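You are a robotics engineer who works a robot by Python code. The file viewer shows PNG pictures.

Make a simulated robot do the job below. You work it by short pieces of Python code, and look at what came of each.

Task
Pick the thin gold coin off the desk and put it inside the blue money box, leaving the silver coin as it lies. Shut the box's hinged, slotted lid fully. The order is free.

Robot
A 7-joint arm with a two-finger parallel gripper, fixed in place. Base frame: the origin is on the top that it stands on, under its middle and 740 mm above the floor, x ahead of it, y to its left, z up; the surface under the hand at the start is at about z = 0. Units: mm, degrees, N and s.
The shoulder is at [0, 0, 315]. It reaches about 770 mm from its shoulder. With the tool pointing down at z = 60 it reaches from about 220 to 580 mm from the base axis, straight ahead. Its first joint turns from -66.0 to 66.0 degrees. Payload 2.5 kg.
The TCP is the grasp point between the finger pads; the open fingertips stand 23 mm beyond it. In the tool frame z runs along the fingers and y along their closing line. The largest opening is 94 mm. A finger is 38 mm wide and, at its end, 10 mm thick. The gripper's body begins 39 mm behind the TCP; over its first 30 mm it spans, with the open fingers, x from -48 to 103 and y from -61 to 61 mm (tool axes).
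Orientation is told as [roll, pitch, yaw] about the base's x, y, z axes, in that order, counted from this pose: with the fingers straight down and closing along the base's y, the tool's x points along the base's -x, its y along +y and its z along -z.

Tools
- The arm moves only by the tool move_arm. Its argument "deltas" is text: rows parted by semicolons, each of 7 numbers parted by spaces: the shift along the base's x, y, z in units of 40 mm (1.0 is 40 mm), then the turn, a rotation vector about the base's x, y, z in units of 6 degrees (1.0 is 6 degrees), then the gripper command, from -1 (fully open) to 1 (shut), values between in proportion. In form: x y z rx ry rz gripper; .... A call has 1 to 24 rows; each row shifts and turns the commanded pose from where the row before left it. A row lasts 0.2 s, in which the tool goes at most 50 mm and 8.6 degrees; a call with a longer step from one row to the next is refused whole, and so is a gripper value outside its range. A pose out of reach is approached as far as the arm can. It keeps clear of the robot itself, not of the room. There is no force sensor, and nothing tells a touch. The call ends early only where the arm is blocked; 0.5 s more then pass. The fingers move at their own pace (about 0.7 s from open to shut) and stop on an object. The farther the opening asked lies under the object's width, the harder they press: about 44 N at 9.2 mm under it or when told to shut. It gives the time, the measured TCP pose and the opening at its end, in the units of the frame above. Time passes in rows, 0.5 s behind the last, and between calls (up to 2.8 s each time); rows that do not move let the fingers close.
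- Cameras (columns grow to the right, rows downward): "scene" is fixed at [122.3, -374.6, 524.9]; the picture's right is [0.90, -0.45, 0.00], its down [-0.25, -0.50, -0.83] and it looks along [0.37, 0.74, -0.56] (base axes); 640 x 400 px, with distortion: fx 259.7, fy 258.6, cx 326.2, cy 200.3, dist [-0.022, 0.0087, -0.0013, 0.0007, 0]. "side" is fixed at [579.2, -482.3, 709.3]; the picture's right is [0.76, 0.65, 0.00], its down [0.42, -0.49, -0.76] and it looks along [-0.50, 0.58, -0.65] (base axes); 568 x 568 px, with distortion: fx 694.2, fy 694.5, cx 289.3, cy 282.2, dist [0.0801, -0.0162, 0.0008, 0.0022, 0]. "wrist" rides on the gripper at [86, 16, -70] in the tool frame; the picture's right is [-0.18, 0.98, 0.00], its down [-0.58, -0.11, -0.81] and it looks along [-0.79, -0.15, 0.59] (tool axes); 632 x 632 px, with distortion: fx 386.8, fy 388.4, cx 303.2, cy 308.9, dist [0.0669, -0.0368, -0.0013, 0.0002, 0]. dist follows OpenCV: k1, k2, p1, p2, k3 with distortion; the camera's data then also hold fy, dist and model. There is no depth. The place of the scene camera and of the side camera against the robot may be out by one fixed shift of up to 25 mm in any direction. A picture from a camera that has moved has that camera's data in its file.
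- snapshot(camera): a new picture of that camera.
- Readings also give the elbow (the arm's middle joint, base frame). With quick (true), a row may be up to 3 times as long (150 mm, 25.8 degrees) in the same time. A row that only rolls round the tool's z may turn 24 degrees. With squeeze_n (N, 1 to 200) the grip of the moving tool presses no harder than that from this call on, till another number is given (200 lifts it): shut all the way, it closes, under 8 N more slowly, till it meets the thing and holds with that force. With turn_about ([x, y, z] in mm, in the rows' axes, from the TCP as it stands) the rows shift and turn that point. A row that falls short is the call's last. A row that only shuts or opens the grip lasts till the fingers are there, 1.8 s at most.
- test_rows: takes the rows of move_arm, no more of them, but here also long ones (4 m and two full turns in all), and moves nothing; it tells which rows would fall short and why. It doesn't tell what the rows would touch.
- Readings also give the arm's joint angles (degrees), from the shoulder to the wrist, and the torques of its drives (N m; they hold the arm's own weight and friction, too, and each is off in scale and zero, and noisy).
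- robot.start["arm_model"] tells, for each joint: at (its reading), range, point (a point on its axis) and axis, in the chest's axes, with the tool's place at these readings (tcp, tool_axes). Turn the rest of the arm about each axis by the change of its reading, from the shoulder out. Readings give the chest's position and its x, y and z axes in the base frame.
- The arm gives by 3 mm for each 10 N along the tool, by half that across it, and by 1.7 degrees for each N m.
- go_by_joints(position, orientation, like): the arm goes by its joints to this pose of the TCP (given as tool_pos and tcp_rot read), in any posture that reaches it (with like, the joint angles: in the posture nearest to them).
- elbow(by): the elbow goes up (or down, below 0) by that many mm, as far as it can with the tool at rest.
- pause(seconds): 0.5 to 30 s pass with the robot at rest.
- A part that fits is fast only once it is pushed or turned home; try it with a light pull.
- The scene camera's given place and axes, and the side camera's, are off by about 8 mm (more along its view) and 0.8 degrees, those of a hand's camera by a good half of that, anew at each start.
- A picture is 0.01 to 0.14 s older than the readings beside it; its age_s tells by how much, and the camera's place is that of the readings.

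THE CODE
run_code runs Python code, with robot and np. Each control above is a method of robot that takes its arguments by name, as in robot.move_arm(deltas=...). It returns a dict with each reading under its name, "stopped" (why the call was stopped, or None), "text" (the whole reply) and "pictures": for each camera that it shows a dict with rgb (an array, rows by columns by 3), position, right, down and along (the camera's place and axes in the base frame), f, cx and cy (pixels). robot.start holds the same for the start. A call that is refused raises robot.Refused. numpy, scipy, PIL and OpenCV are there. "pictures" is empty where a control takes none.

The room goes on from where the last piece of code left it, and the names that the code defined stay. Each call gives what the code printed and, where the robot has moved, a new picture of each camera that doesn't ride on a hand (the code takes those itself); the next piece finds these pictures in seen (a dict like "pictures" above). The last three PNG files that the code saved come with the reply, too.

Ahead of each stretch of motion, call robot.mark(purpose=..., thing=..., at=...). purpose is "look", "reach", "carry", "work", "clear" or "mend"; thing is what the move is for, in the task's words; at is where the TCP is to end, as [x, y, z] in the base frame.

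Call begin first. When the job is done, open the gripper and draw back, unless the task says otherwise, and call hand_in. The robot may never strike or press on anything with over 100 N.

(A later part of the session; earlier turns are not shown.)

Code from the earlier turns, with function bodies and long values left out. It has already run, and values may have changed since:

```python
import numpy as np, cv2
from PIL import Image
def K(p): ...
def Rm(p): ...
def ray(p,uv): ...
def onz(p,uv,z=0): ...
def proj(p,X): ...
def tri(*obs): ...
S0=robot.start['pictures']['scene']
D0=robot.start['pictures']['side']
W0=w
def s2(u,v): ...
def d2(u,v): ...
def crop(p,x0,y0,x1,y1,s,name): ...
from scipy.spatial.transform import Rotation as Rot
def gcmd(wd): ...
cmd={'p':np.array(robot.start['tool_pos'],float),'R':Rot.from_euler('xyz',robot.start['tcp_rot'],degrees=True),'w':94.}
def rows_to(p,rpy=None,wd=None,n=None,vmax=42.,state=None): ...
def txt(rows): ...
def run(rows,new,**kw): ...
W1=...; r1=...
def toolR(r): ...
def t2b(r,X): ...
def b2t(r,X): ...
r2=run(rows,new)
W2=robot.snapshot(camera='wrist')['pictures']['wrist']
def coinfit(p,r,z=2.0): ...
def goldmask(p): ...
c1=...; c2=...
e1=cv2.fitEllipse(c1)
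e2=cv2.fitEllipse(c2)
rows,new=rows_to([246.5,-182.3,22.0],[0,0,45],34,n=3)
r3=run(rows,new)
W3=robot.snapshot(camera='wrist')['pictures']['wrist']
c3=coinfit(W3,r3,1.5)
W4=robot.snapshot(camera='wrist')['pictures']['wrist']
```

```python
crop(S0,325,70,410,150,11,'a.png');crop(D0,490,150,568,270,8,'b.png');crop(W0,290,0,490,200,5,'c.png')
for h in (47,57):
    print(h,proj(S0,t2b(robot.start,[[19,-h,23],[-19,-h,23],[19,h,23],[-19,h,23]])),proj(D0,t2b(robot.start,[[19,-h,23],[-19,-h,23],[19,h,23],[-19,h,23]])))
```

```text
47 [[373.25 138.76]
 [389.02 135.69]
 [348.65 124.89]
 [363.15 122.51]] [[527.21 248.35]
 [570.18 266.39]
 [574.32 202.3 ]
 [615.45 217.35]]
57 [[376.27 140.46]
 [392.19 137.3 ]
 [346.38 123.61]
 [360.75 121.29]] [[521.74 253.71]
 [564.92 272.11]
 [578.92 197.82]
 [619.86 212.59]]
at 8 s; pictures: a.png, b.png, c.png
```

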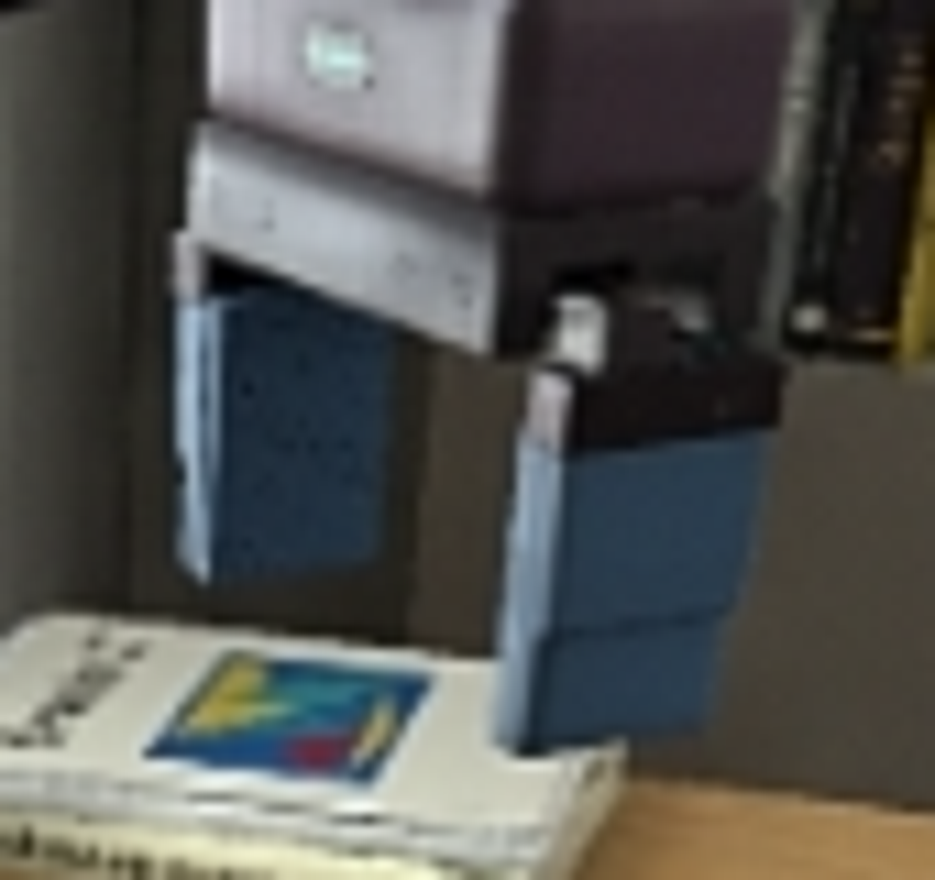

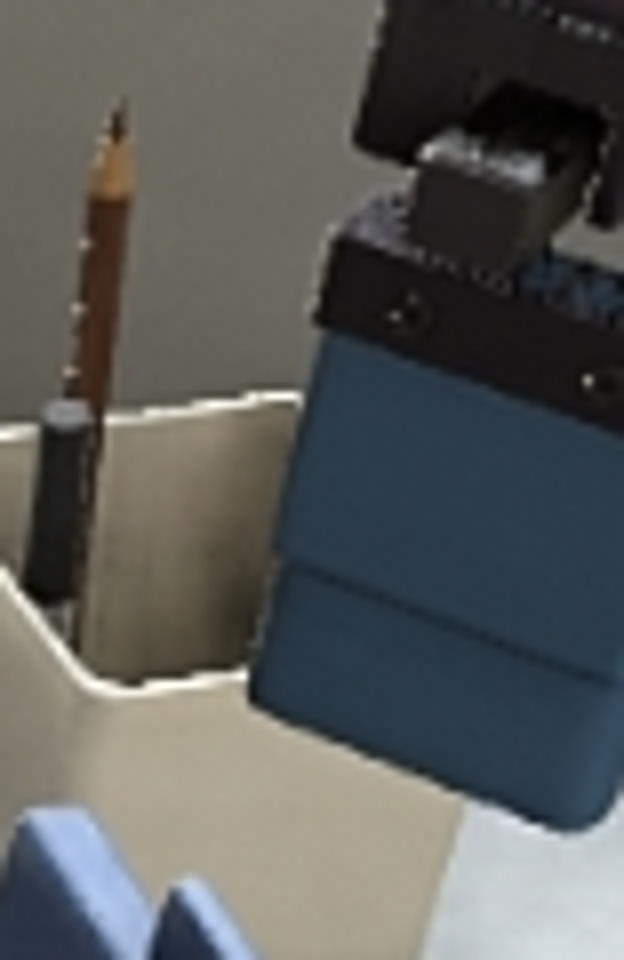

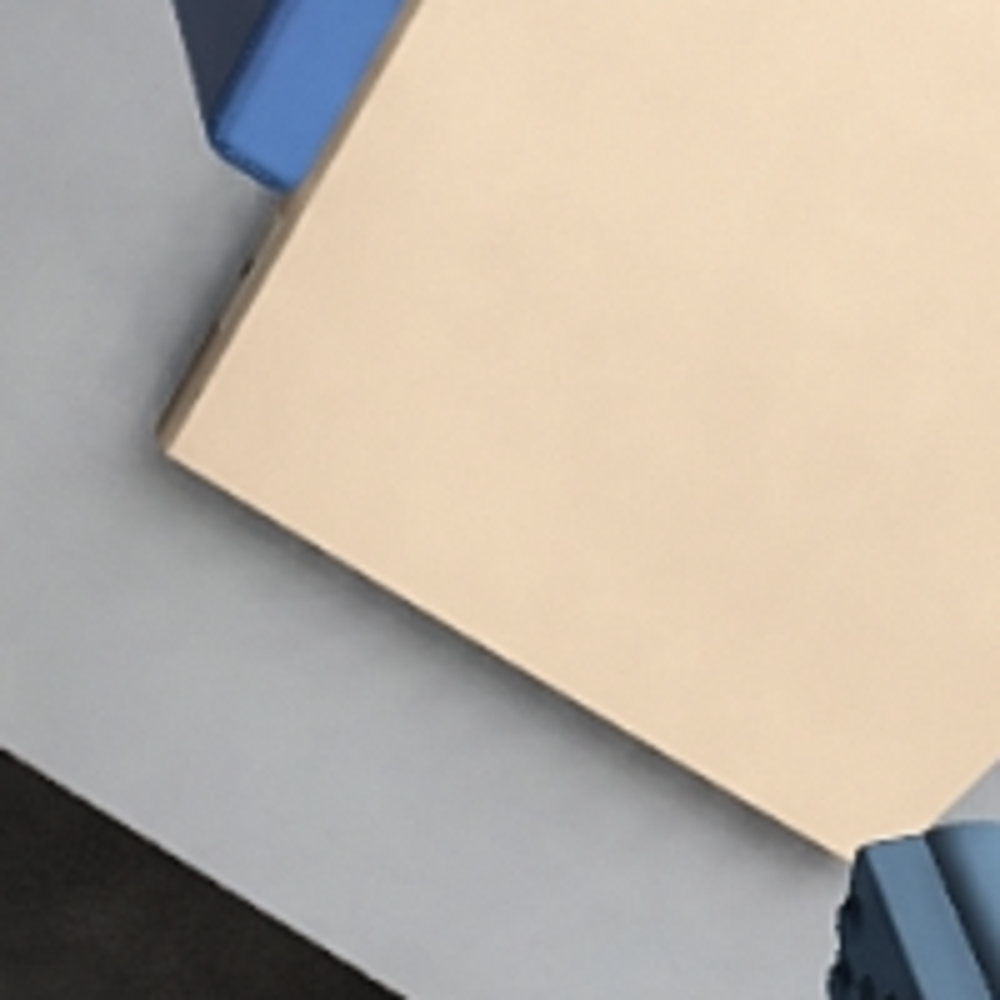

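```python
from scipy.optimize import least_squares
def adj(p,x):
    q=dict(p);R=Rot.from_rotvec(np.radians(x[3:6])).as_matrix()
    q['position']=np.array(p['position'])+x[:3]
    for k in('right','down','along'):q[k]=R@np.array(p[k])
    return q
def adjw(p,r,x):
    T=toolR(r);return adj(p,np.r_[T@x[:3],T@x[3:6]])
def b8(u,v): return (280+(u+.5)/8-.5,165+(v+.5)/8-.5)
rimD=[d2(*q) for q in [(150,445),(165,420),(200,408),(300,397),(410,388),(445,395),(475,415),(520,495),(570,585),(575,610),(555,635),(450,652),(300,669),(250,665),(220,640),(185,545)]]
rimS=[b8(*q) for q in [(108,640),(120,670),(150,682),(280,707),(400,729),(440,722),(465,690),(495,605),(520,530),(505,500),(470,487),(350,468),(240,452),(205,460),(185,485),(145,565)]]
botD=[d2(*q) for q in [(260,865),(380,849),(490,834)]];botS=[b8(*q) for q in [(180,891),(280,908),(390,928)]]
names='cx cy yaw a b H rc la lz lu L th lt'.split()
def frame(m):
    c=np.array([m[0],m[1],0]);y=np.radians(m[2]);return c,np.array([np.cos(y),np.sin(y),0]),np.array([-np.sin(y),np.cos(y),0])
def sdf(m,X):
    c,u,v=frame(m);q=np.abs(np.array([(X-c)@u,(X-c)@v]))-np.array([m[3],m[4]])+m[6]
    return np.linalg.norm(np.maximum(q,0))+min(q.max(),0)-m[6]
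def lid(m,s,l,t=0):
    c,u,v=frame(m);th=np.radians(m[11]);e=-u*np.cos(th)+np.array([0,0,np.sin(th)]);n=u*np.sin(th)+np.array([0,0,np.cos(th)])
    return c+u*m[9]+np.array([0,0,m[8]])+v*s+e*l+n*t
extra=[]
def res(x):
    S=adj(S0,x[:6]);D=adj(D0,x[6:12]);xw=x[12:18];m=x[18:31];coin=x[31:34];nb=x[34:37];hw=x[37];R=[]
    R+=list(x[0:3]/15)+list(x[3:6]/.6)+list(x[6:9]/15)+list(x[9:12]/.6)+list(xw[:3]/3)+list(xw[3:]/.4)+[(coin[2]-1.8)/.5,(hw-18.5)/.7]
    def ob(p,X,uv,s=1.): R.extend(((proj(p,X)-np.atleast_2d(uv))/s).ravel())
    r0=robot.start
    ob(S,t2b(r0,[[hw,-56,23],[-hw,-56,23],[hw,47,23],[-hw,47,23]]),[(372.3,138.3),(388.6,136.1),(343.4,122.7),(359.1,120.2)],.7)
    ob(D,t2b(r0,[[hw,-56,23],[-hw,-56,23]]),[(520.4,238),(563.3,254.8)],1.3)
    ob(D,t2b(r1,[[hw,-34,23],[-hw,-34,23]]),[(207.2,473.2),(243,470.5)],1.2)
    ob(D,t2b(r2,[[hw,-29,23],[-hw,-29,23]]),[(224.4,517.5),(258.8,514.5)],1.2)
    ob(S,coin,s2(400,908),.5);ob(D,coin,(110+798/6-.4,450+268/6-.4),.5)
    w0,w1,w2=adjw(W0,r0,xw),adjw(W1,r1,xw),adjw(W2,r2,xw)
    ob(w1,coin,e1[0],1.5);ob(w2,coin,e2[0],2.)
    ob(w1,t2b(r1,[[hw-1,-25.5,22.5],[-hw+1,-25.5,22.5],[hw-1,25.5,22.5]]),[(209.3,211),(246,284),(381,182.7)],3)
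    ob(S,nb,s2(620,347),.7);ob(w0,nb,(323.2,90.3),1.5);R.append((nb[2]-8)/3)
    la,L=m[7],m[10]
    ob(S,[lid(m,la,L),lid(m,-la,L),lid(m,la,0),lid(m,-la,0)],[b8(205,115),b8(568,160),b8(205,420),b8(543,473)],.7)
    ob(D,[lid(m,la,L),lid(m,-la,L),lid(m,la,0),lid(m,-la,0),lid(m,-la,L,m[12]),lid(m,la,L,m[12]),lid(m,-la,0,m[12])],[d2(571,88),d2(729,337),d2(480,362),d2(618,624),d2(768,333),d2(603,83),d2(652,621)],1.)
    ob(w0,[lid(m,-la,L),lid(m,-la,L,m[12])],[(331,28.5),(347.3,40)],2.)
    for p,pts,z,off,s in((D,rimD,m[5],0,1),(S,rimS,m[5],0,1.5),(D,botD,0,1.5,2),(S,botS,0,1.5,3)):
        for q in pts:R.append((sdf(m,onz(p,q,z))-off)/s)
    for f in extra:R.extend(f(x))
    return np.array(R)
x0=np.r_[np.zeros(18),[335,75,47,55,55,80,18,58,85,62,115,93,10],[245,-183,2],[500,60,8],18.5]
sol=least_squares(res,x0,loss='soft_l1');X=sol.x
print(sol.cost,X[:6],X[6:12],X[12:18]);print(dict(zip(names,X[18:31].round(1))),X[31:]);print(res(X).round(1))
```

```text
14.696433547635877 [ 23.89  21.29 -14.97  -0.22  -0.49  -0.05] [  2.41 -14.17  -4.3   -0.19   0.35  -1.02] [ 1.3   0.98 -0.56 -0.2   0.2  -0.1 ]
{'cx': np.float64(342.1), 'cy': np.float64(65.7), 'yaw': np.float64(48.7), 'a': np.float64(53.1), 'b': np.float64(53.4), 'H': np.float64(87.7), 'rc': np.float64(17.9), 'la': np.float64(55.3), 'lz': np.float64(93.6), 'lu': np.float64(58.8), 'L': np.float64(110.6), 'th': np.float64(94.6), 'lt': np.float64(10.4)} [ 243.37 -182.41    1.6   546.8    65.41    8.19   18.78]
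[ 1.6  1.4 -1.  -0.4 -0.8 -0.1  0.2 -0.9 -0.3 -0.3  0.6 -1.7  0.4  0.3
 -0.2 -0.5  0.5 -0.2 -0.4  0.4 -0.7  0.9  0.1 -0.4  0.  -0.1 -0.6  0.2
  0.2 -0.1 -0.2 -0.1  0.4  0.7  0.3  0.3  0.3 -0.4 -0.2 -0.5  0.1 -0.2
 -0.6 -0.2  0.1  1.  -0.2 -0.2  0.4 -0.3 -0.   0.3 -0.3  0.2 -0.   0.1
  0.   0.   0.1 -0.4 -1.1  0.1  0.1  0.3 -0.5 -0.3  0.3 -0.3 -1.   0.3
  0.2  0.   0.  -0.  -0.1 -0.   0.7  0.2 -0.1  0.   0.1  0.1 -0.6  0.2
 -0.5 -0.2  0.3  1.4  1.2 -0.3 -1.3 -1.  -0.1  1.   0.6  0.1  0.2 -0.2
  0.5  0.2 -0.4 -0.3  0.6  0.6  0.3 -0.1 -0.5 -1.1 -0.6 -0.2  0.3  0.5
 -0.2 -0.5  0.2  0.  -0.5  0.1 -0.1 -0.2 -0.1 -0.7 -1.2]
at 8 s; pictures: none, as the robot has not moved
```

```python
from scipy.interpolate import CubicSpline, PchipInterpolator
M=X[18:31].copy()
def B(u,v,z,m=None):
    c,uu,vv=frame(M if m is None else m);return c+uu*u+vv*v+np.array([0,0,z])
def path_rows(pts,n,rpys=None,ws=None,state=None,ease=True):
    st=state or cmd
    P=np.vstack([st['p']]+[np.array(p,float) for p in pts]);d=np.r_[0,np.cumsum(np.linalg.norm(np.diff(P,axis=0),axis=1))];d/=d[-1]
    f=PchipInterpolator(d,P);t=np.linspace(0,1,n+1);s=3*t**2-2*t**3 if ease else t
    Q=f(s)
    e0=st['R'].as_euler('xyz',degrees=True)
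    E=PchipInterpolator(d,np.vstack([e0]+([e0]*len(pts) if rpys is None else [np.array(r,float) for r in rpys])))(s)
    Wd=PchipInterpolator(d,np.r_[st['w'],[st['w']]*len(pts) if ws is None else ws])(s)
    Rs=[st['R']]+[Rot.from_euler('xyz',e,degrees=True) for e in E[1:]]
    rows=[list((Q[i+1]-Q[i])/40)+list((Rs[i+1]*Rs[i].inv()).as_rotvec(degrees=True)/6)+[gcmd(Wd[i+1])] for i in range(n)]
    return rows,{'p':Q[-1],'R':Rs[-1],'w':float(Wd[-1])},Q
goal=B(-14,0,150)
rows,new,Q=path_rows([cmd['p']+[1,3,45],B(-170,-55,140),B(-90,-22,158),goal],16,[[0,0,45],[0,0,46],[0,0,47.5],[0,0,48.7]])
print(Q,np.linalg.norm(np.diff(Q,axis=0),axis=1).max())
t=robot.test_rows(deltas=txt(rows))['text'];print(t)
if 'every row' in t:
    robot.mark(purpose='carry',thing='thin gold coin',at=[float(x) for x in B(-14,0,56)])
    r5=run(rows,new)
    W5=robot.snapshot(camera='wrist')['pictures']['wrist'];Image.fromarray(W5['rgb']).resize((1264,1264),Image.BICUBIC).save('w5.png')
```

```text
[[ 246.5  -182.3    22.  ]
 [ 246.51 -182.27   25.99]
 [ 246.62 -181.94   37.12]
 [ 247.   -180.82   53.45]
 [ 247.79 -178.37   71.58]
 [ 250.81 -167.84   91.39]
 [ 256.71 -147.12  111.87]
 [ 264.53 -120.18  129.77]
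 [ 272.63  -93.6   141.7 ]
 [ 281.37  -66.29  150.34]
 [ 290.99  -38.19  156.3 ]
 [ 300.76  -12.53  157.99]
 [ 310.36    9.77  157.24]
 [ 319.18   28.47  155.4 ]
 [ 326.36   42.8   152.97]
 [ 331.14   51.98  150.86]
 [ 332.86   55.22  150.  ]] 33.27968812734023
every row is in reach
clock: 11.6
tool_pos: [332.2, 54.6, 150.5]
tcp_rot: [-0.1, -0.2, 48.6]
gripper_width: 22.9
joint angles: [-8.9, 27.4, 0.5, 122.7, -0.3, 29.7, -39.1]
joint torques: [0.45, -8.94, 0.48, -3.26, -0.04, 0.06, 0.0]
elbow: [161.5, 26.4, 568.0]
joints allow a turn about the tool's z of: [260.0, -190.0]
chest position: [0.4, -0.6, 314.2]
chest axes: [[1.0, 0.0, 0.0], [0.0, 1.0, 0.0], [0.0, 0.0, 1.0]]
at 12 s; pictures: scene, side, w5.png
```

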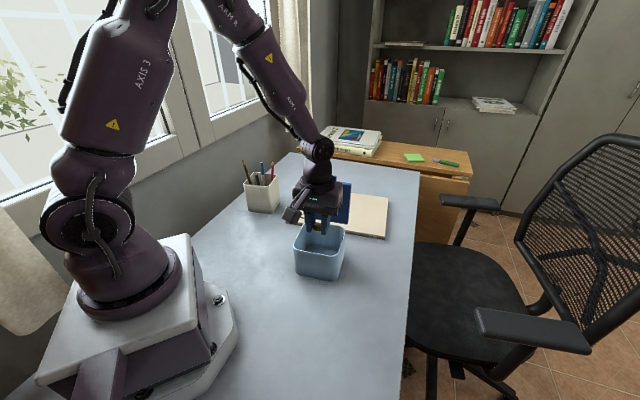

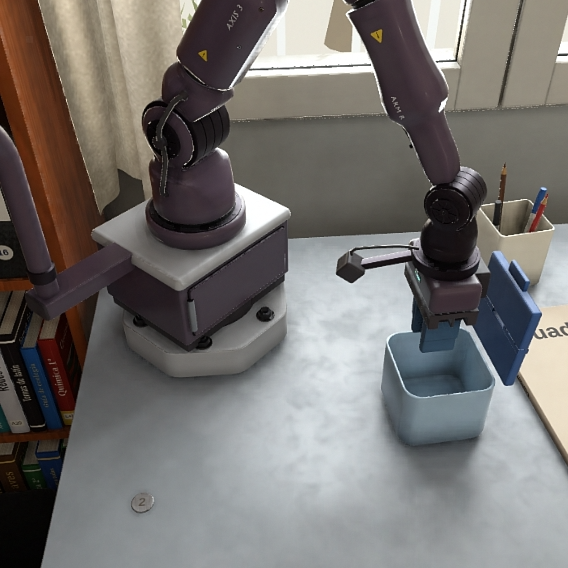

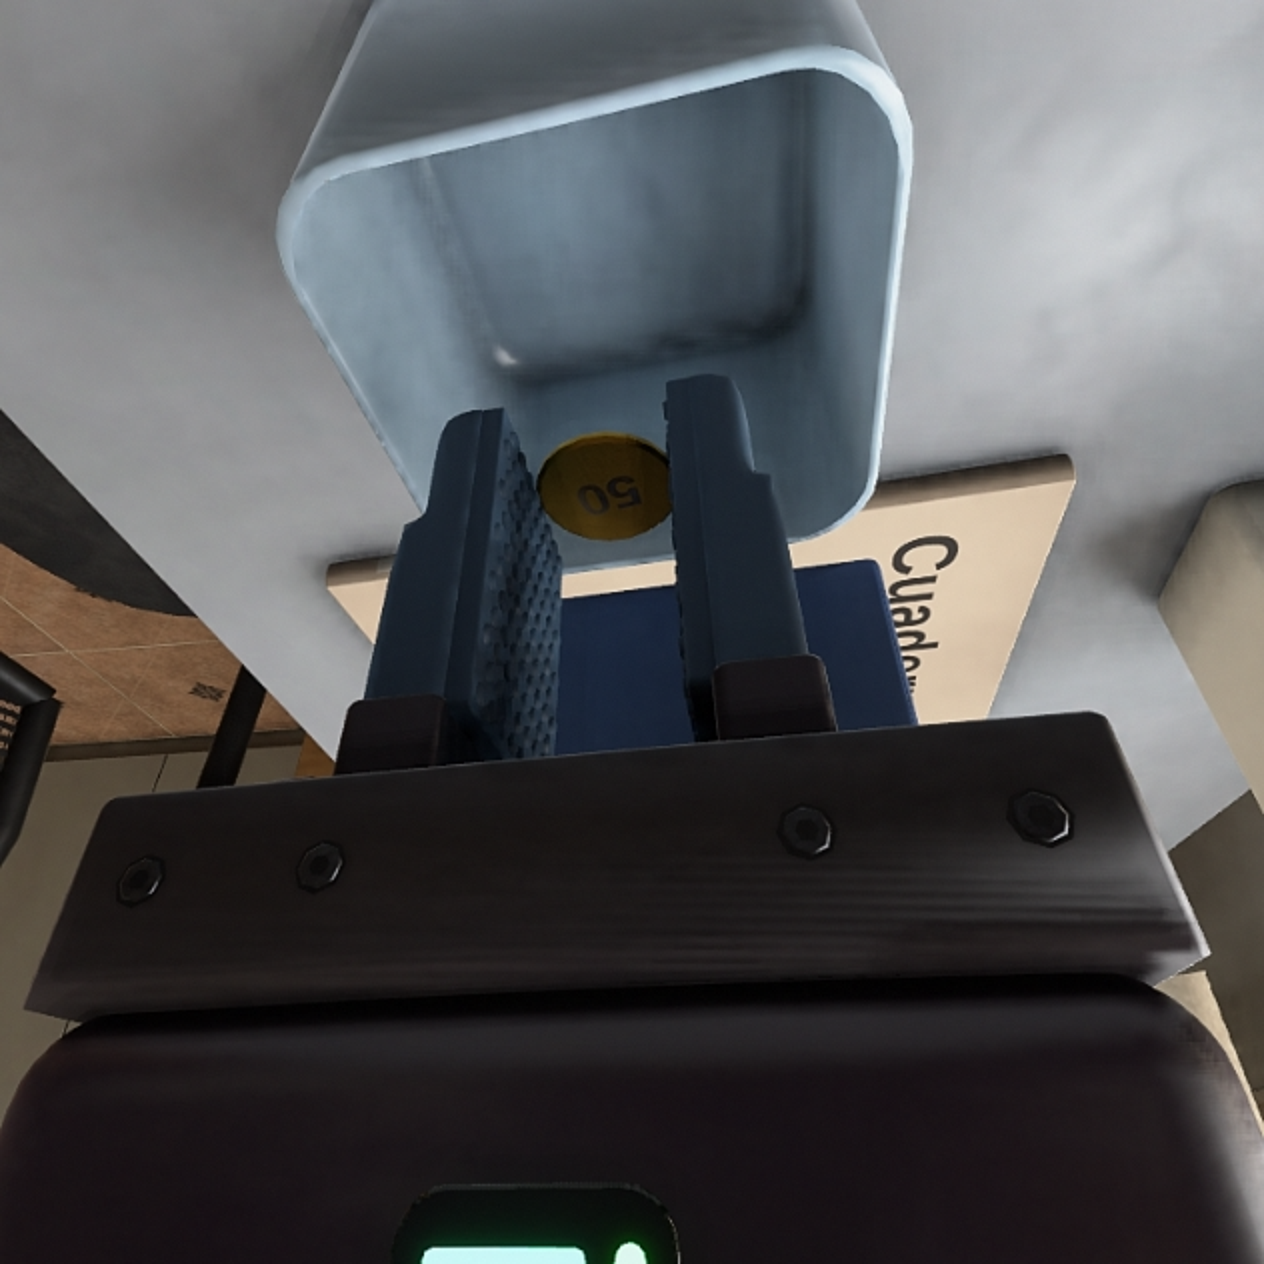

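```python
def h2(u,v): return ((u+.5)/2-.5,(v+.5)/2-.5)
rimW=[h2(*q) for q in [(286,230),(300,192),(335,170),(450,143),(600,107),(790,63),(840,58),(885,90),(904,145),(892,300),(876,470),(855,514),(810,536),(620,565),(410,495),(350,385),(297,285)]]
def f5(x):
    w=adjw(W5,r5,x[12:18]);m=x[18:31];R=[sdf(m,onz(w,q,m[5]))/.7 for q in rimW]
    R+=list(((proj(w,lid(m,m[7],0))-np.array(h2(877,558)))/1.5).ravel())
    R+=list(((proj(w,x[34:37])-np.array(h2(327,583)))/1.5).ravel())
    R+=list(((proj(adj(D0,x[6:12]),t2b(r5,[[x[37],-20.5,23],[-x[37],-20.5,23]]))-np.array(fD5))/1.3).ravel())
    return R
D5=seen['side'];S5=seen['scene']
crop(D5,380,230,550,400,6,'a.png')
fD5=[(420,353),(453.5,349.5)]
extra[:]=[f5]
sol=least_squares(res,X,loss='soft_l1');X=sol.x
print(sol.cost,X[:6],X[6:12],X[12:18]);print({k:float(v) for k,v in zip(names,X[18:31].round(1))},X[31:]);print(np.array(f5(X)).round(1))
J=sol.jac;print(np.sqrt(np.diag(np.linalg.inv(J.T@J)))[18:31])
```

```text
20.797057300460374 [ 27.37  19.87 -13.26  -0.23  -0.12   0.3 ] [  7.38 -11.61  -5.53  -0.22   0.59  -0.58] [ 1.86  1.12 -2.13 -0.41  0.42  0.23]
{'cx': 340.4, 'cy': 65.7, 'yaw': 49.1, 'a': 52.9, 'b': 53.7, 'H': 87.8, 'rc': 18.3, 'la': 55.7, 'lz': 93.1, 'lu': 58.6, 'L': 110.8, 'th': 94.9, 'lt': 10.4} [ 243.04 -182.82    1.67  544.81   66.01    6.82   18.85]
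[-0.3 -0.  -0.4 -0.1  0.2  0.   0.7 -0.1 -0.7  0.1  1.   0.8 -0.9  0.
  0.8  0.3 -0.5 -0.1  0.9 -0.2  0.6  0.5 -0.3 -0.6 -0.4]
[0.7  0.81 0.31 0.41 0.38 0.84 1.1  0.44 1.2  0.92 1.22 0.55 0.84]
at 12 s; pictures: a.png
```

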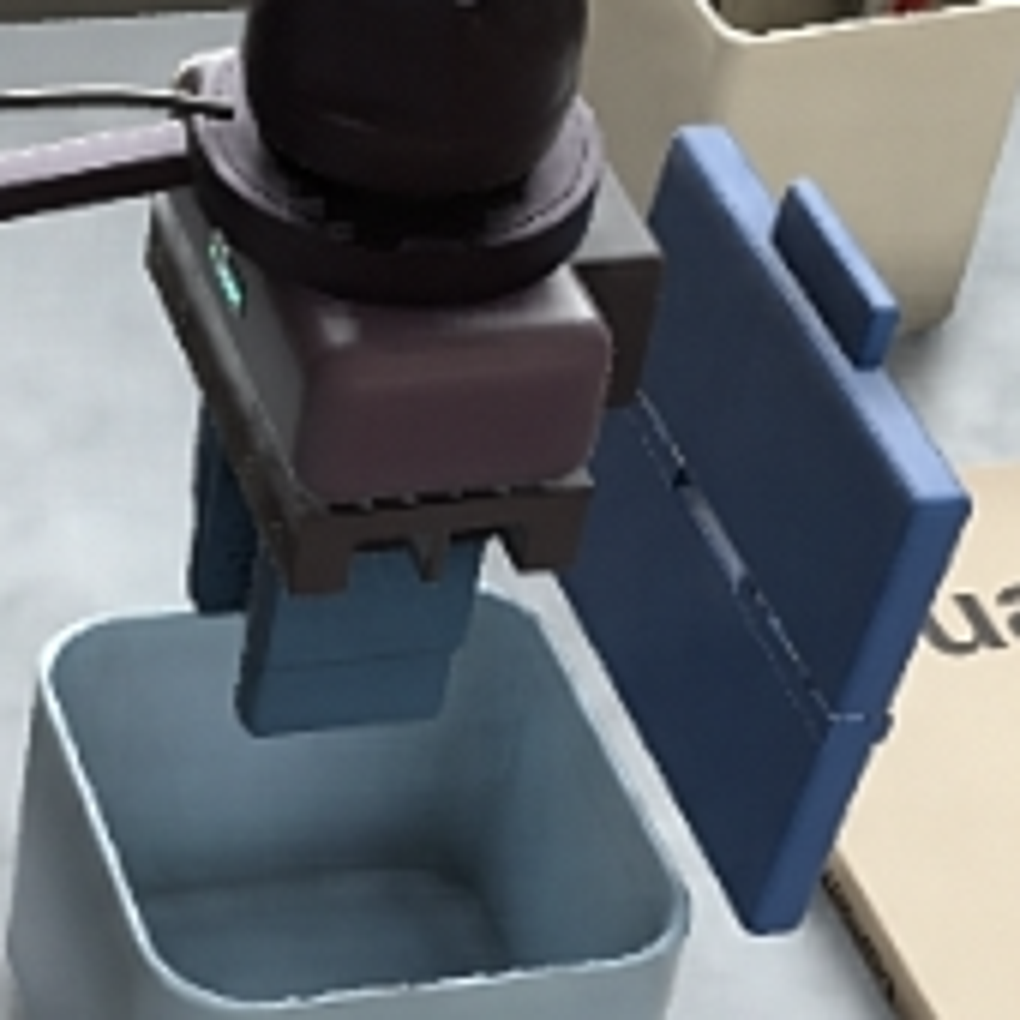

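```python
M=X[18:31].copy()
g=B(-10,0,54)
rows,new=rows_to(g,[0,0,49],None,n=7)
robot.mark(purpose='carry',thing='thin gold coin',at=[float(x) for x in g])
r6=run(rows,new)
print(abs(np.array(r6['tool_pos'])-g))
if r6['stopped'] is None and abs(r6['tool_pos'][2]-54)<3 and r6['gripper_width']>18:
    robot.mark(purpose='clear',thing='thin gold coin',at=[float(x) for x in g])
    r7=run([[0,0,0,0,0,0,gcmd(36)]],{'w':36.})
    W7=robot.snapshot(camera='wrist')['pictures']['wrist'];Image.fromarray(W7['rgb']).save('w7.png')
```

```text
clock: 13.4
tool_pos: [334.2, 58.8, 54.2]
tcp_rot: [-0.1, -0.2, 49.2]
gripper_width: 22.9
joint angles: [-9.5, 45.1, 0.5, 119.6, -1.1, 15.2, -38.4]
joint torques: [0.52, -9.82, 0.33, -2.11, -0.03, -0.08, -0.01]
elbow: [227.0, 36.1, 507.8]
joints allow a turn about the tool's z of: [270.0, -190.0]
chest position: [0.4, -0.6, 314.2]
chest axes: [[1.0, 0.0, 0.0], [0.0, 1.0, 0.0], [0.0, 0.0, 1.0]]
[0.38 0.62 0.2 ]
clock: 14.4
tool_pos: [333.9, 58.7, 54.0]
tcp_rot: [-0.1, -0.2, 49.2]
gripper_width: 35.8
joint angles: [-9.5, 45.1, 0.5, 119.6, -1.1, 15.1, -38.4]
joint torques: [0.32, -10.14, 0.38, -2.36, -0.02, 0.02, 0.02]
elbow: [230.9, 35.7, 507.5]
joints allow a turn about the tool's z of: [270.0, -190.0]
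chest position: [0.4, -0.6, 314.2]
chest axes: [[1.0, 0.0, 0.0], [0.0, 1.0, 0.0], [0.0, 0.0, 1.0]]
at 14 s; pictures: scene, side, w7.png
```

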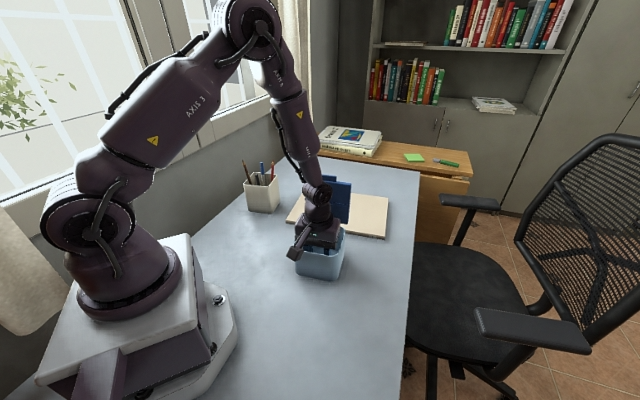

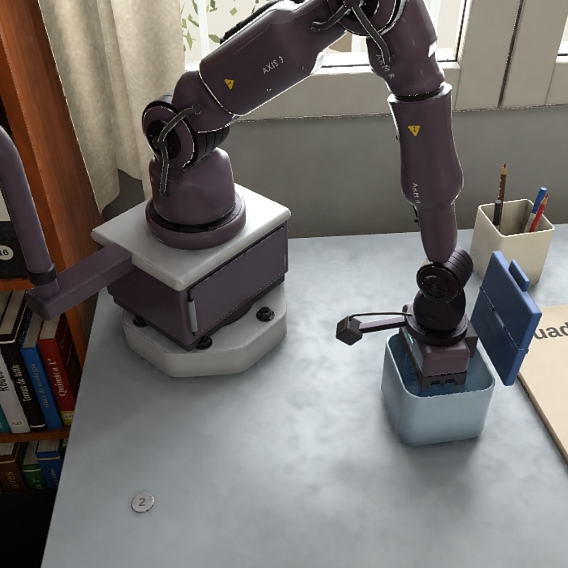

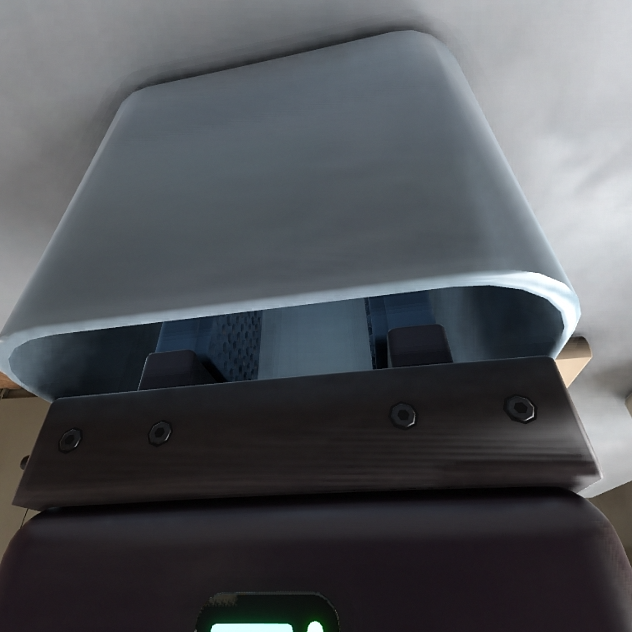

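```python
g=B(-10,0,195)
rows,new=rows_to(g,[0,0,49],None,n=7)
robot.mark(purpose='clear',thing='blue money box',at=[float(x) for x in g])
r8=run(rows,new)
W8=robot.snapshot(camera='wrist')['pictures']['wrist'];Image.fromarray(W8['rgb']).resize((1264,1264),Image.BICUBIC).save('w8.png')
```

```text
clock: 16.2
tool_pos: [333.0, 59.0, 196.5]
tcp_rot: [-0.1, -0.2, 49.2]
gripper_width: 35.8
joint angles: [-8.3, 20.5, 1.9, 121.4, -0.9, 37.9, -38.5]
joint torques: [0.05, -8.07, 0.5, -3.94, -0.03, 0.01, 0.01]
elbow: [129.4, 18.7, 587.8]
joints allow a turn about the tool's z of: [250.0, -190.0]
chest position: [0.4, -0.6, 314.2]
chest axes: [[1.0, 0.0, 0.0], [0.0, 1.0, 0.0], [0.0, 0.0, 1.0]]
at 16 s; pictures: scene, side, w8.png
```

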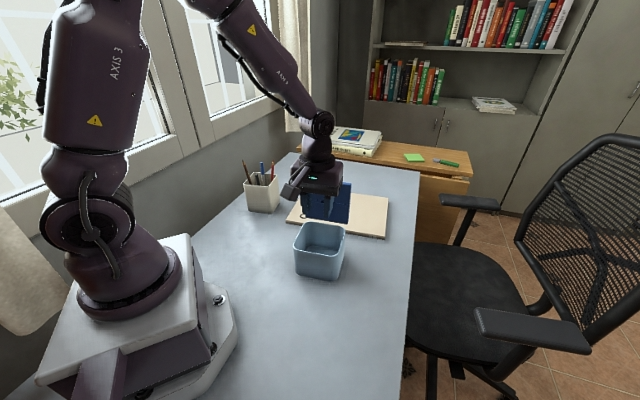

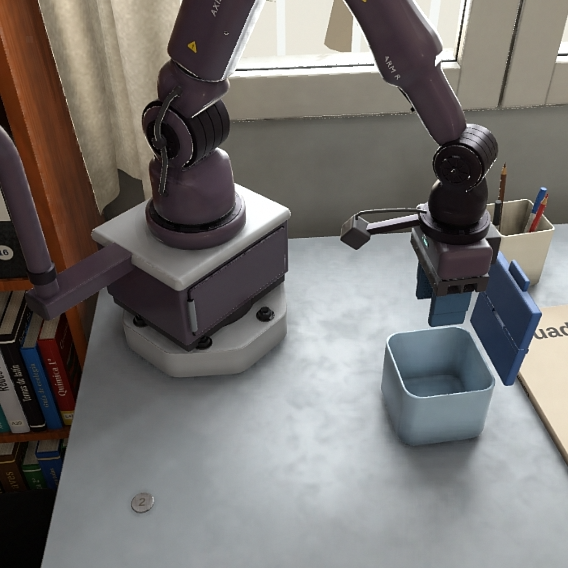

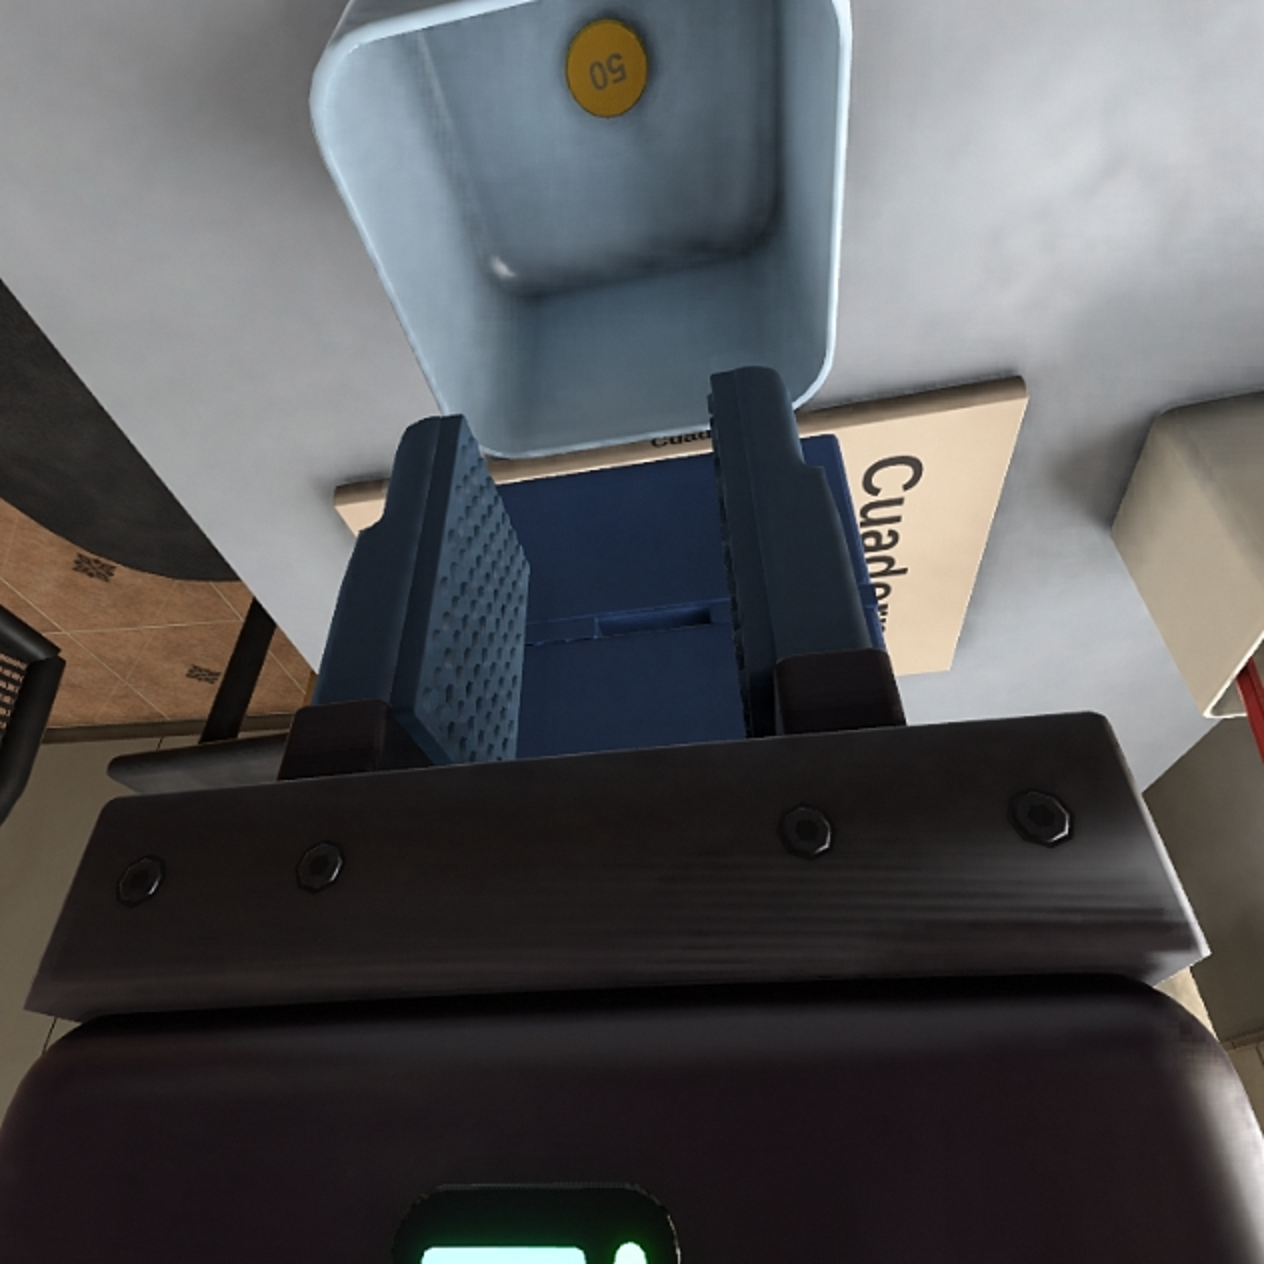

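```python
Sa,Da=adj(S0,X[:6]),adj(D0,X[6:12])
def toB(P):
    c,u,v=frame(M);P=np.atleast_2d(P)-c;return np.c_[P@u,P@v,P[:,2]]
for a,b in [((361,100),(643,125)),((425,107),(703,208))]:
    p,e=tri((Sa,s2(*a)),(Da,d2(*b)));print(toB(p),e)
print('coin',toB(onz(adjw(W8,r8,X[12:18]),h2(607,68),6)))
goal=B(108,0,207)
rows,new,Q=path_rows([B(5,0,240),B(45,0,262),B(85,0,260),B(106,0,238),goal],11)
QB=toB(Q);print(QB)
# clearance of the finger box (u+-20, z from tcp-23 up) from lid and tab
lp=toB(np.array([lid(M,0,l,t) for l in np.linspace(0,M[10],30) for t in (0,M[12])]+[lid(M,0,l,t) for l in np.linspace(M[10],M[10]+15,5) for t in (2,9)]))
Qd=np.vstack([np.linspace(QB[i],QB[i+1],10) for i in range(len(QB)-1)])
def clr(q):
    out=[]
    for u0,u1,z0 in((-20,20,-23),(-103,48,39)):
        du=np.maximum(np.maximum(q[0]+u0-lp[:,0],lp[:,0]-q[0]-u1),0);dz=np.maximum(q[2]+z0-lp[:,2],0);out.append(np.hypot(du,dz).min())
    return out
print(np.min([clr(q) for q in Qd],axis=0),lp[-1])
print(robot.test_rows(deltas=txt(rows))['text'])
```

```text
[[ 72.49  18.53 216.37]] [0.2, 0.2]
[[ 73.09 -19.69 217.23]] [0.1, 0.1]
coin [[-11.2    3.35   6.  ]]
[[-10.    -0.   195.  ]
 [ -9.68  -0.   200.3 ]
 [ -7.22  -0.   213.97]
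 [ -0.4   -0.   231.32]
 [ 11.96  -0.   247.29]
 [ 36.18   0.   260.68]
 [ 62.89   0.   261.61]
 [ 87.51  -0.   259.39]
 [104.84  -0.   241.95]
 [107.36  -0.   225.08]
 [107.95   0.   212.07]
 [108.     0.   207.  ]]
[ 5.65 27.79] [ 78.31  -0.   217.62]
every row is in reach
at 16 s; pictures: scene, side
```

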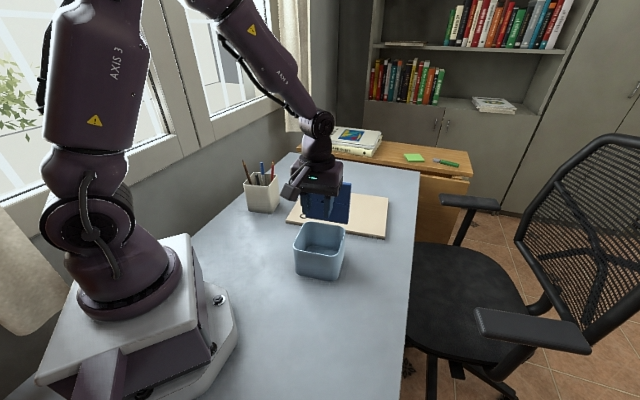

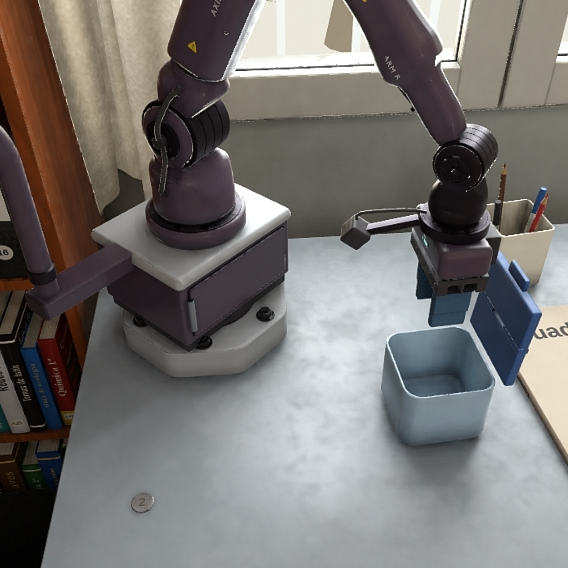

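```python
goal=B(112,0,207)
rows,new,Q=path_rows([B(5,0,240),B(45,0,264),B(90,0,263),B(114,0,240),goal],12)
QB=toB(Q);Qd=np.vstack([np.linspace(QB[i],QB[i+1],10) for i in range(len(QB)-1)])
cl=np.min([clr(q) for q in Qd],axis=0);print(cl)
if cl.min()>10 and 'every row' in robot.test_rows(deltas=txt(rows))['text']:
    robot.mark(purpose='reach',thing="the box's hinged, slotted lid",at=[float(x) for x in goal])
    r9=run(rows,new)
    W9=robot.snapshot(camera='wrist')['pictures']['wrist'];Image.fromarray(W9['rgb']).save('w9.png')
    D9=robot.snapshot(camera='side')['pictures']['side'];crop(D9,380,180,568,460,4,'a.png')
```

```text
[12.41 27.79]
clock: 19.0
tool_pos: [410.8, 150.0, 206.2]
tcp_rot: [-0.1, -0.2, 49.1]
gripper_width: 35.8
joint angles: [-16.7, 34.0, 4.3, 95.9, -3.1, 50.0, -27.0]
joint torques: [-0.08, -10.75, 0.56, -4.39, -0.06, -0.08, 0.05]
elbow: [181.9, 55.5, 547.4]
joints allow a turn about the tool's z of: [240.0, -180.0]
chest position: [0.4, -0.6, 314.2]
chest axes: [[1.0, 0.0, 0.0], [0.0, 1.0, 0.0], [0.0, 0.0, 1.0]]
at 19 s; pictures: scene, side, w9.png, a.png
```

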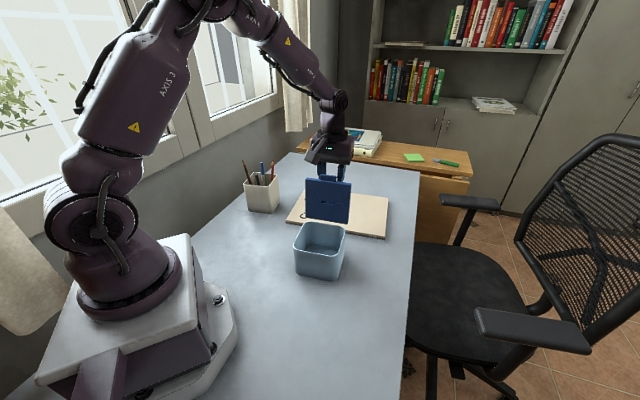

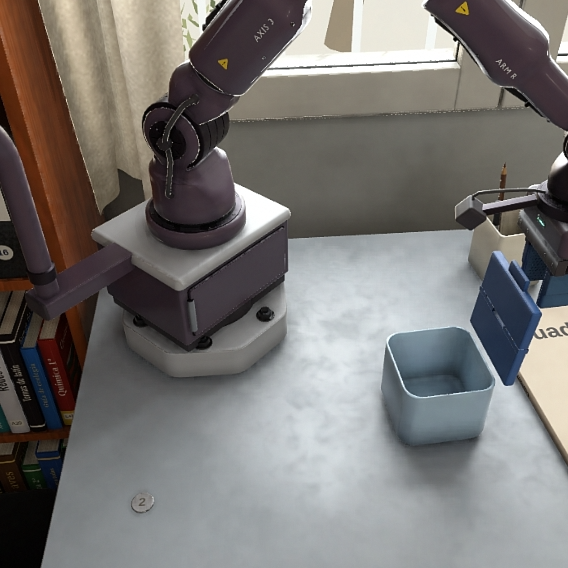

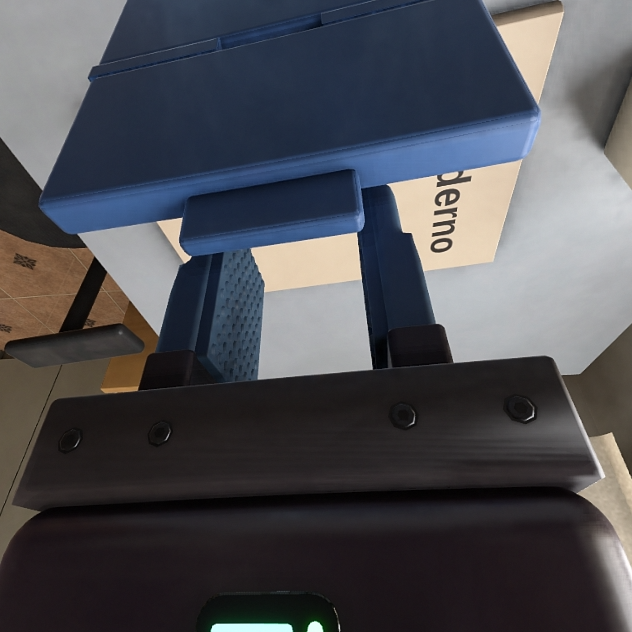

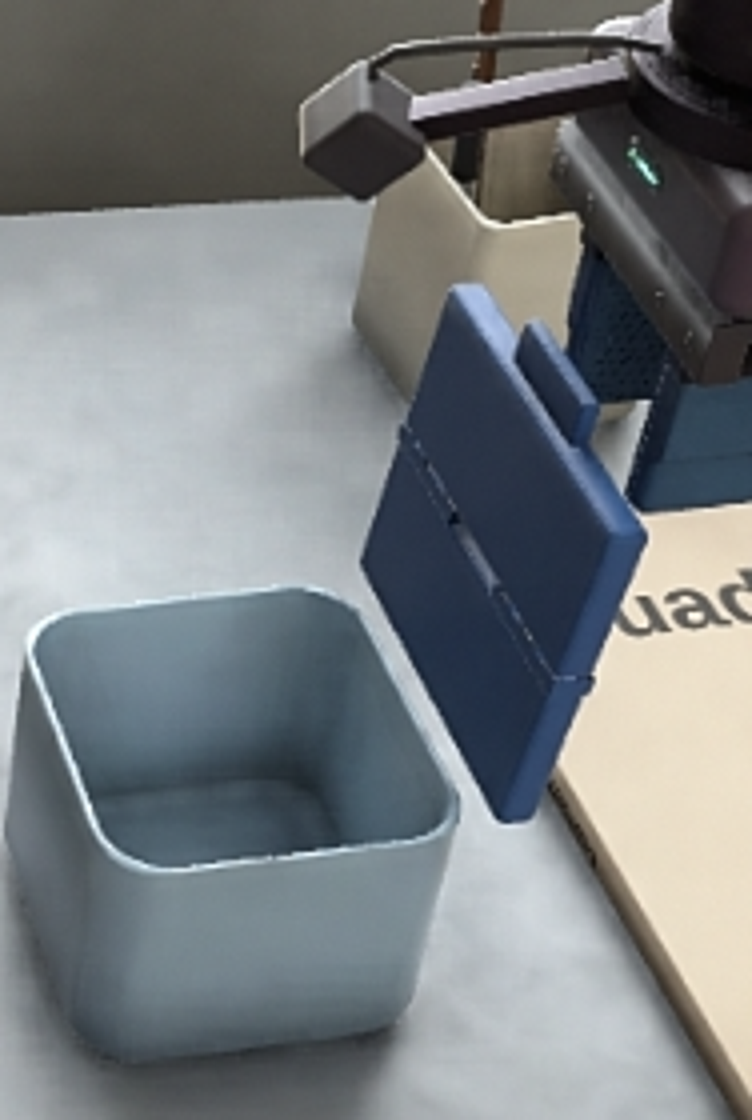

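```python
hu,hz,lt=59.2,89.2,10.4
def arc(th):
    r=95+7*(90-th)/90;a=np.radians(th)
    return B(hu-r*np.cos(a)+lt*np.sin(a)+18.5,0,hz+r*np.sin(a)+lt*np.cos(a)+23)
pts=[arc(t) for t in range(90,44,-5)]
rows,new,Q=path_rows(pts,12)
print(toB(Q))
robot.mark(purpose='work',thing="the box's hinged, slotted lid",at=[float(x) for x in arc(0)])
r10=run(rows,new)
W10=robot.snapshot(camera='wrist')['pictures']['wrist'];Image.fromarray(W10['rgb']).save('w10.png')
D10=robot.snapshot(camera='side')['pictures']['side'];crop(D10,380,180,568,460,4,'a.png')
```

```text
[[112.     0.   207.  ]
 [110.01   0.   207.  ]
 [104.52   0.   207.02]
 [ 96.24   0.   207.08]
 [ 85.89   0.   207.37]
 [ 74.16   0.   208.3 ]
 [ 61.7   -0.   207.66]
 [ 49.44  -0.   205.35]
 [ 38.23   0.   201.77]
 [ 28.77  -0.   197.51]
 [ 21.57  -0.   193.41]
 [ 17.01  -0.   190.37]
 [ 15.4   -0.   189.2 ]]
clock: 21.6
tool_pos: [349.2, 75.4, 190.3]
tcp_rot: [-0.1, -0.2, 49.2]
gripper_width: 35.8
joint angles: [-9.1, 24.2, 3.8, 117.0, -2.3, 38.7, -34.9]
joint torques: [0.35, -8.74, 0.23, -3.82, -0.03, -0.07, -0.02]
elbow: [145.4, 22.6, 578.3]
joints allow a turn about the tool's z of: [250.0, -190.0]
chest position: [0.4, -0.6, 314.2]
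chest axes: [[1.0, 0.0, 0.0], [0.0, 1.0, 0.0], [0.0, 0.0, 1.0]]
at 22 s; pictures: scene, side, w10.png, a.png
```

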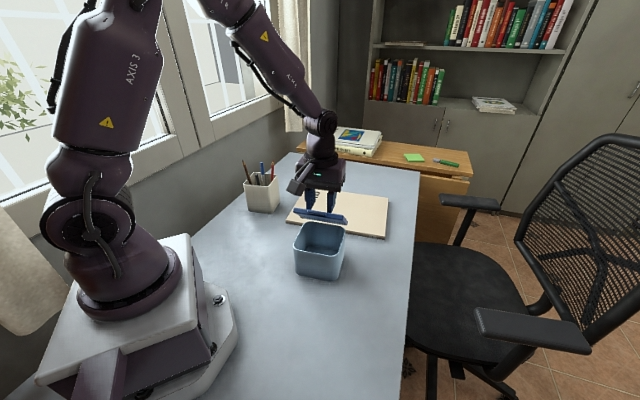

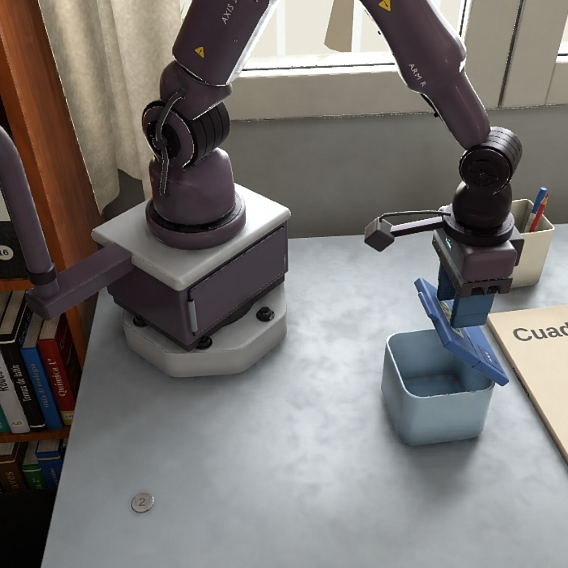

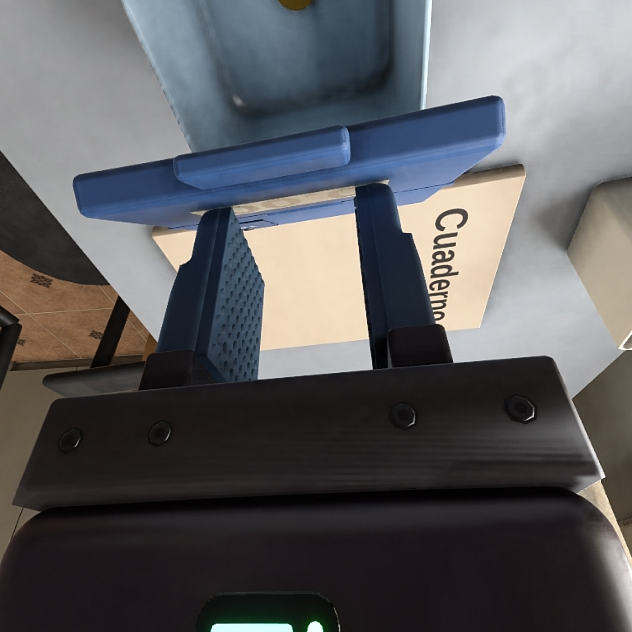

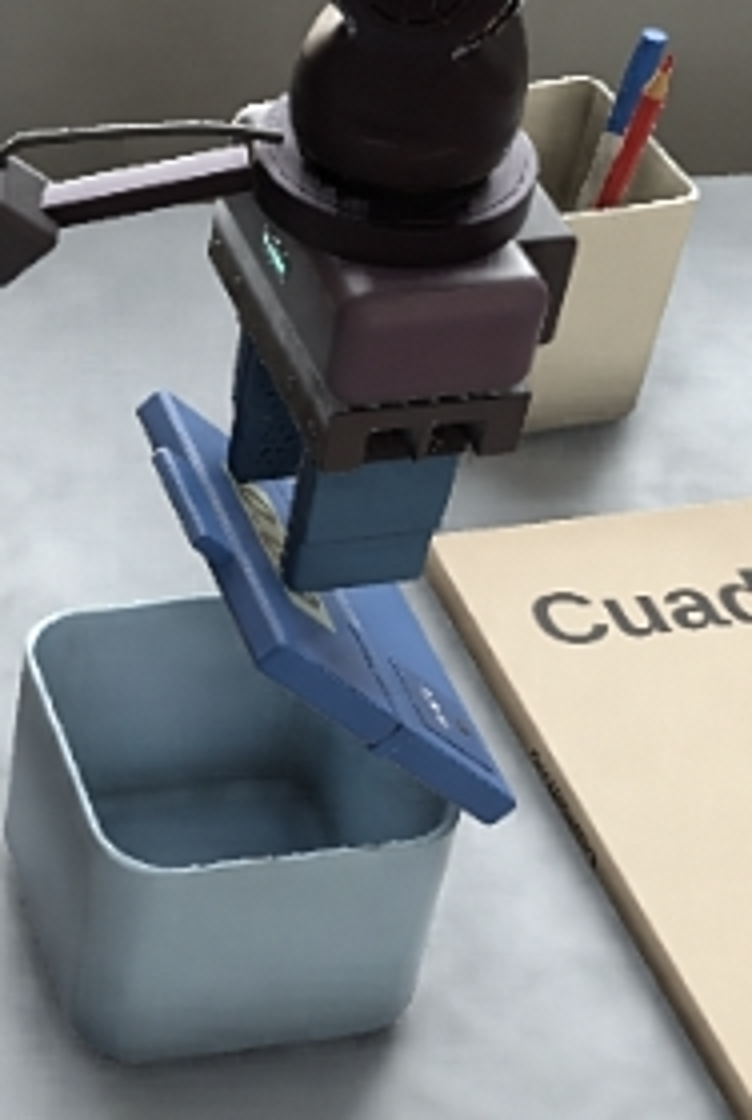

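```python
pts=[arc(t) for t in range(40,-1,-5)]+[arc(0)-[0,0,2.2]]
rows,new,Q=path_rows(pts,10)
print(toB(Q))
robot.mark(purpose='work',thing="the box's hinged, slotted lid",at=[float(x) for x in pts[-1]])
r11=run(rows,new)
W11=robot.snapshot(camera='wrist')['pictures']['wrist'];Image.fromarray(W11['rgb']).save('w11.png')
D11=robot.snapshot(camera='side')['pictures']['side'];crop(D11,360,290,520,460,6,'a.png')
```

```text
[[ 15.4   -0.   189.2 ]
 [ 13.57  -0.   187.82]
 [  8.78   0.   183.87]
 [  2.19   0.   177.51]
 [ -4.98   0.   169.02]
 [-11.67   0.   158.93]
 [-17.1    0.   148.12]
 [-20.92   0.   137.68]
 [-23.27  -0.   128.81]
 [-24.3    0.   122.69]
 [-24.3    0.   120.4 ]]
clock: 23.8
tool_pos: [324.7, 46.7, 125.7]
tcp_rot: [-0.1, -0.1, 49.2]
gripper_width: 35.8
joint angles: [-5.7, 31.0, 2.8, 124.5, -3.3, 24.5, -38.1]
joint torques: [1.27, -3.96, -0.79, -1.55, -0.28, -0.44, -0.03]
elbow: [176.3, 20.2, 556.0]
joints allow a turn about the tool's z of: [270.0, -190.0]
chest position: [0.4, -0.6, 314.2]
chest axes: [[1.0, 0.0, 0.0001], [0.0, 1.0, 0.0], [-0.0001, 0.0, 1.0]]
at 24 s; pictures: scene, side, w11.png, a.png
```

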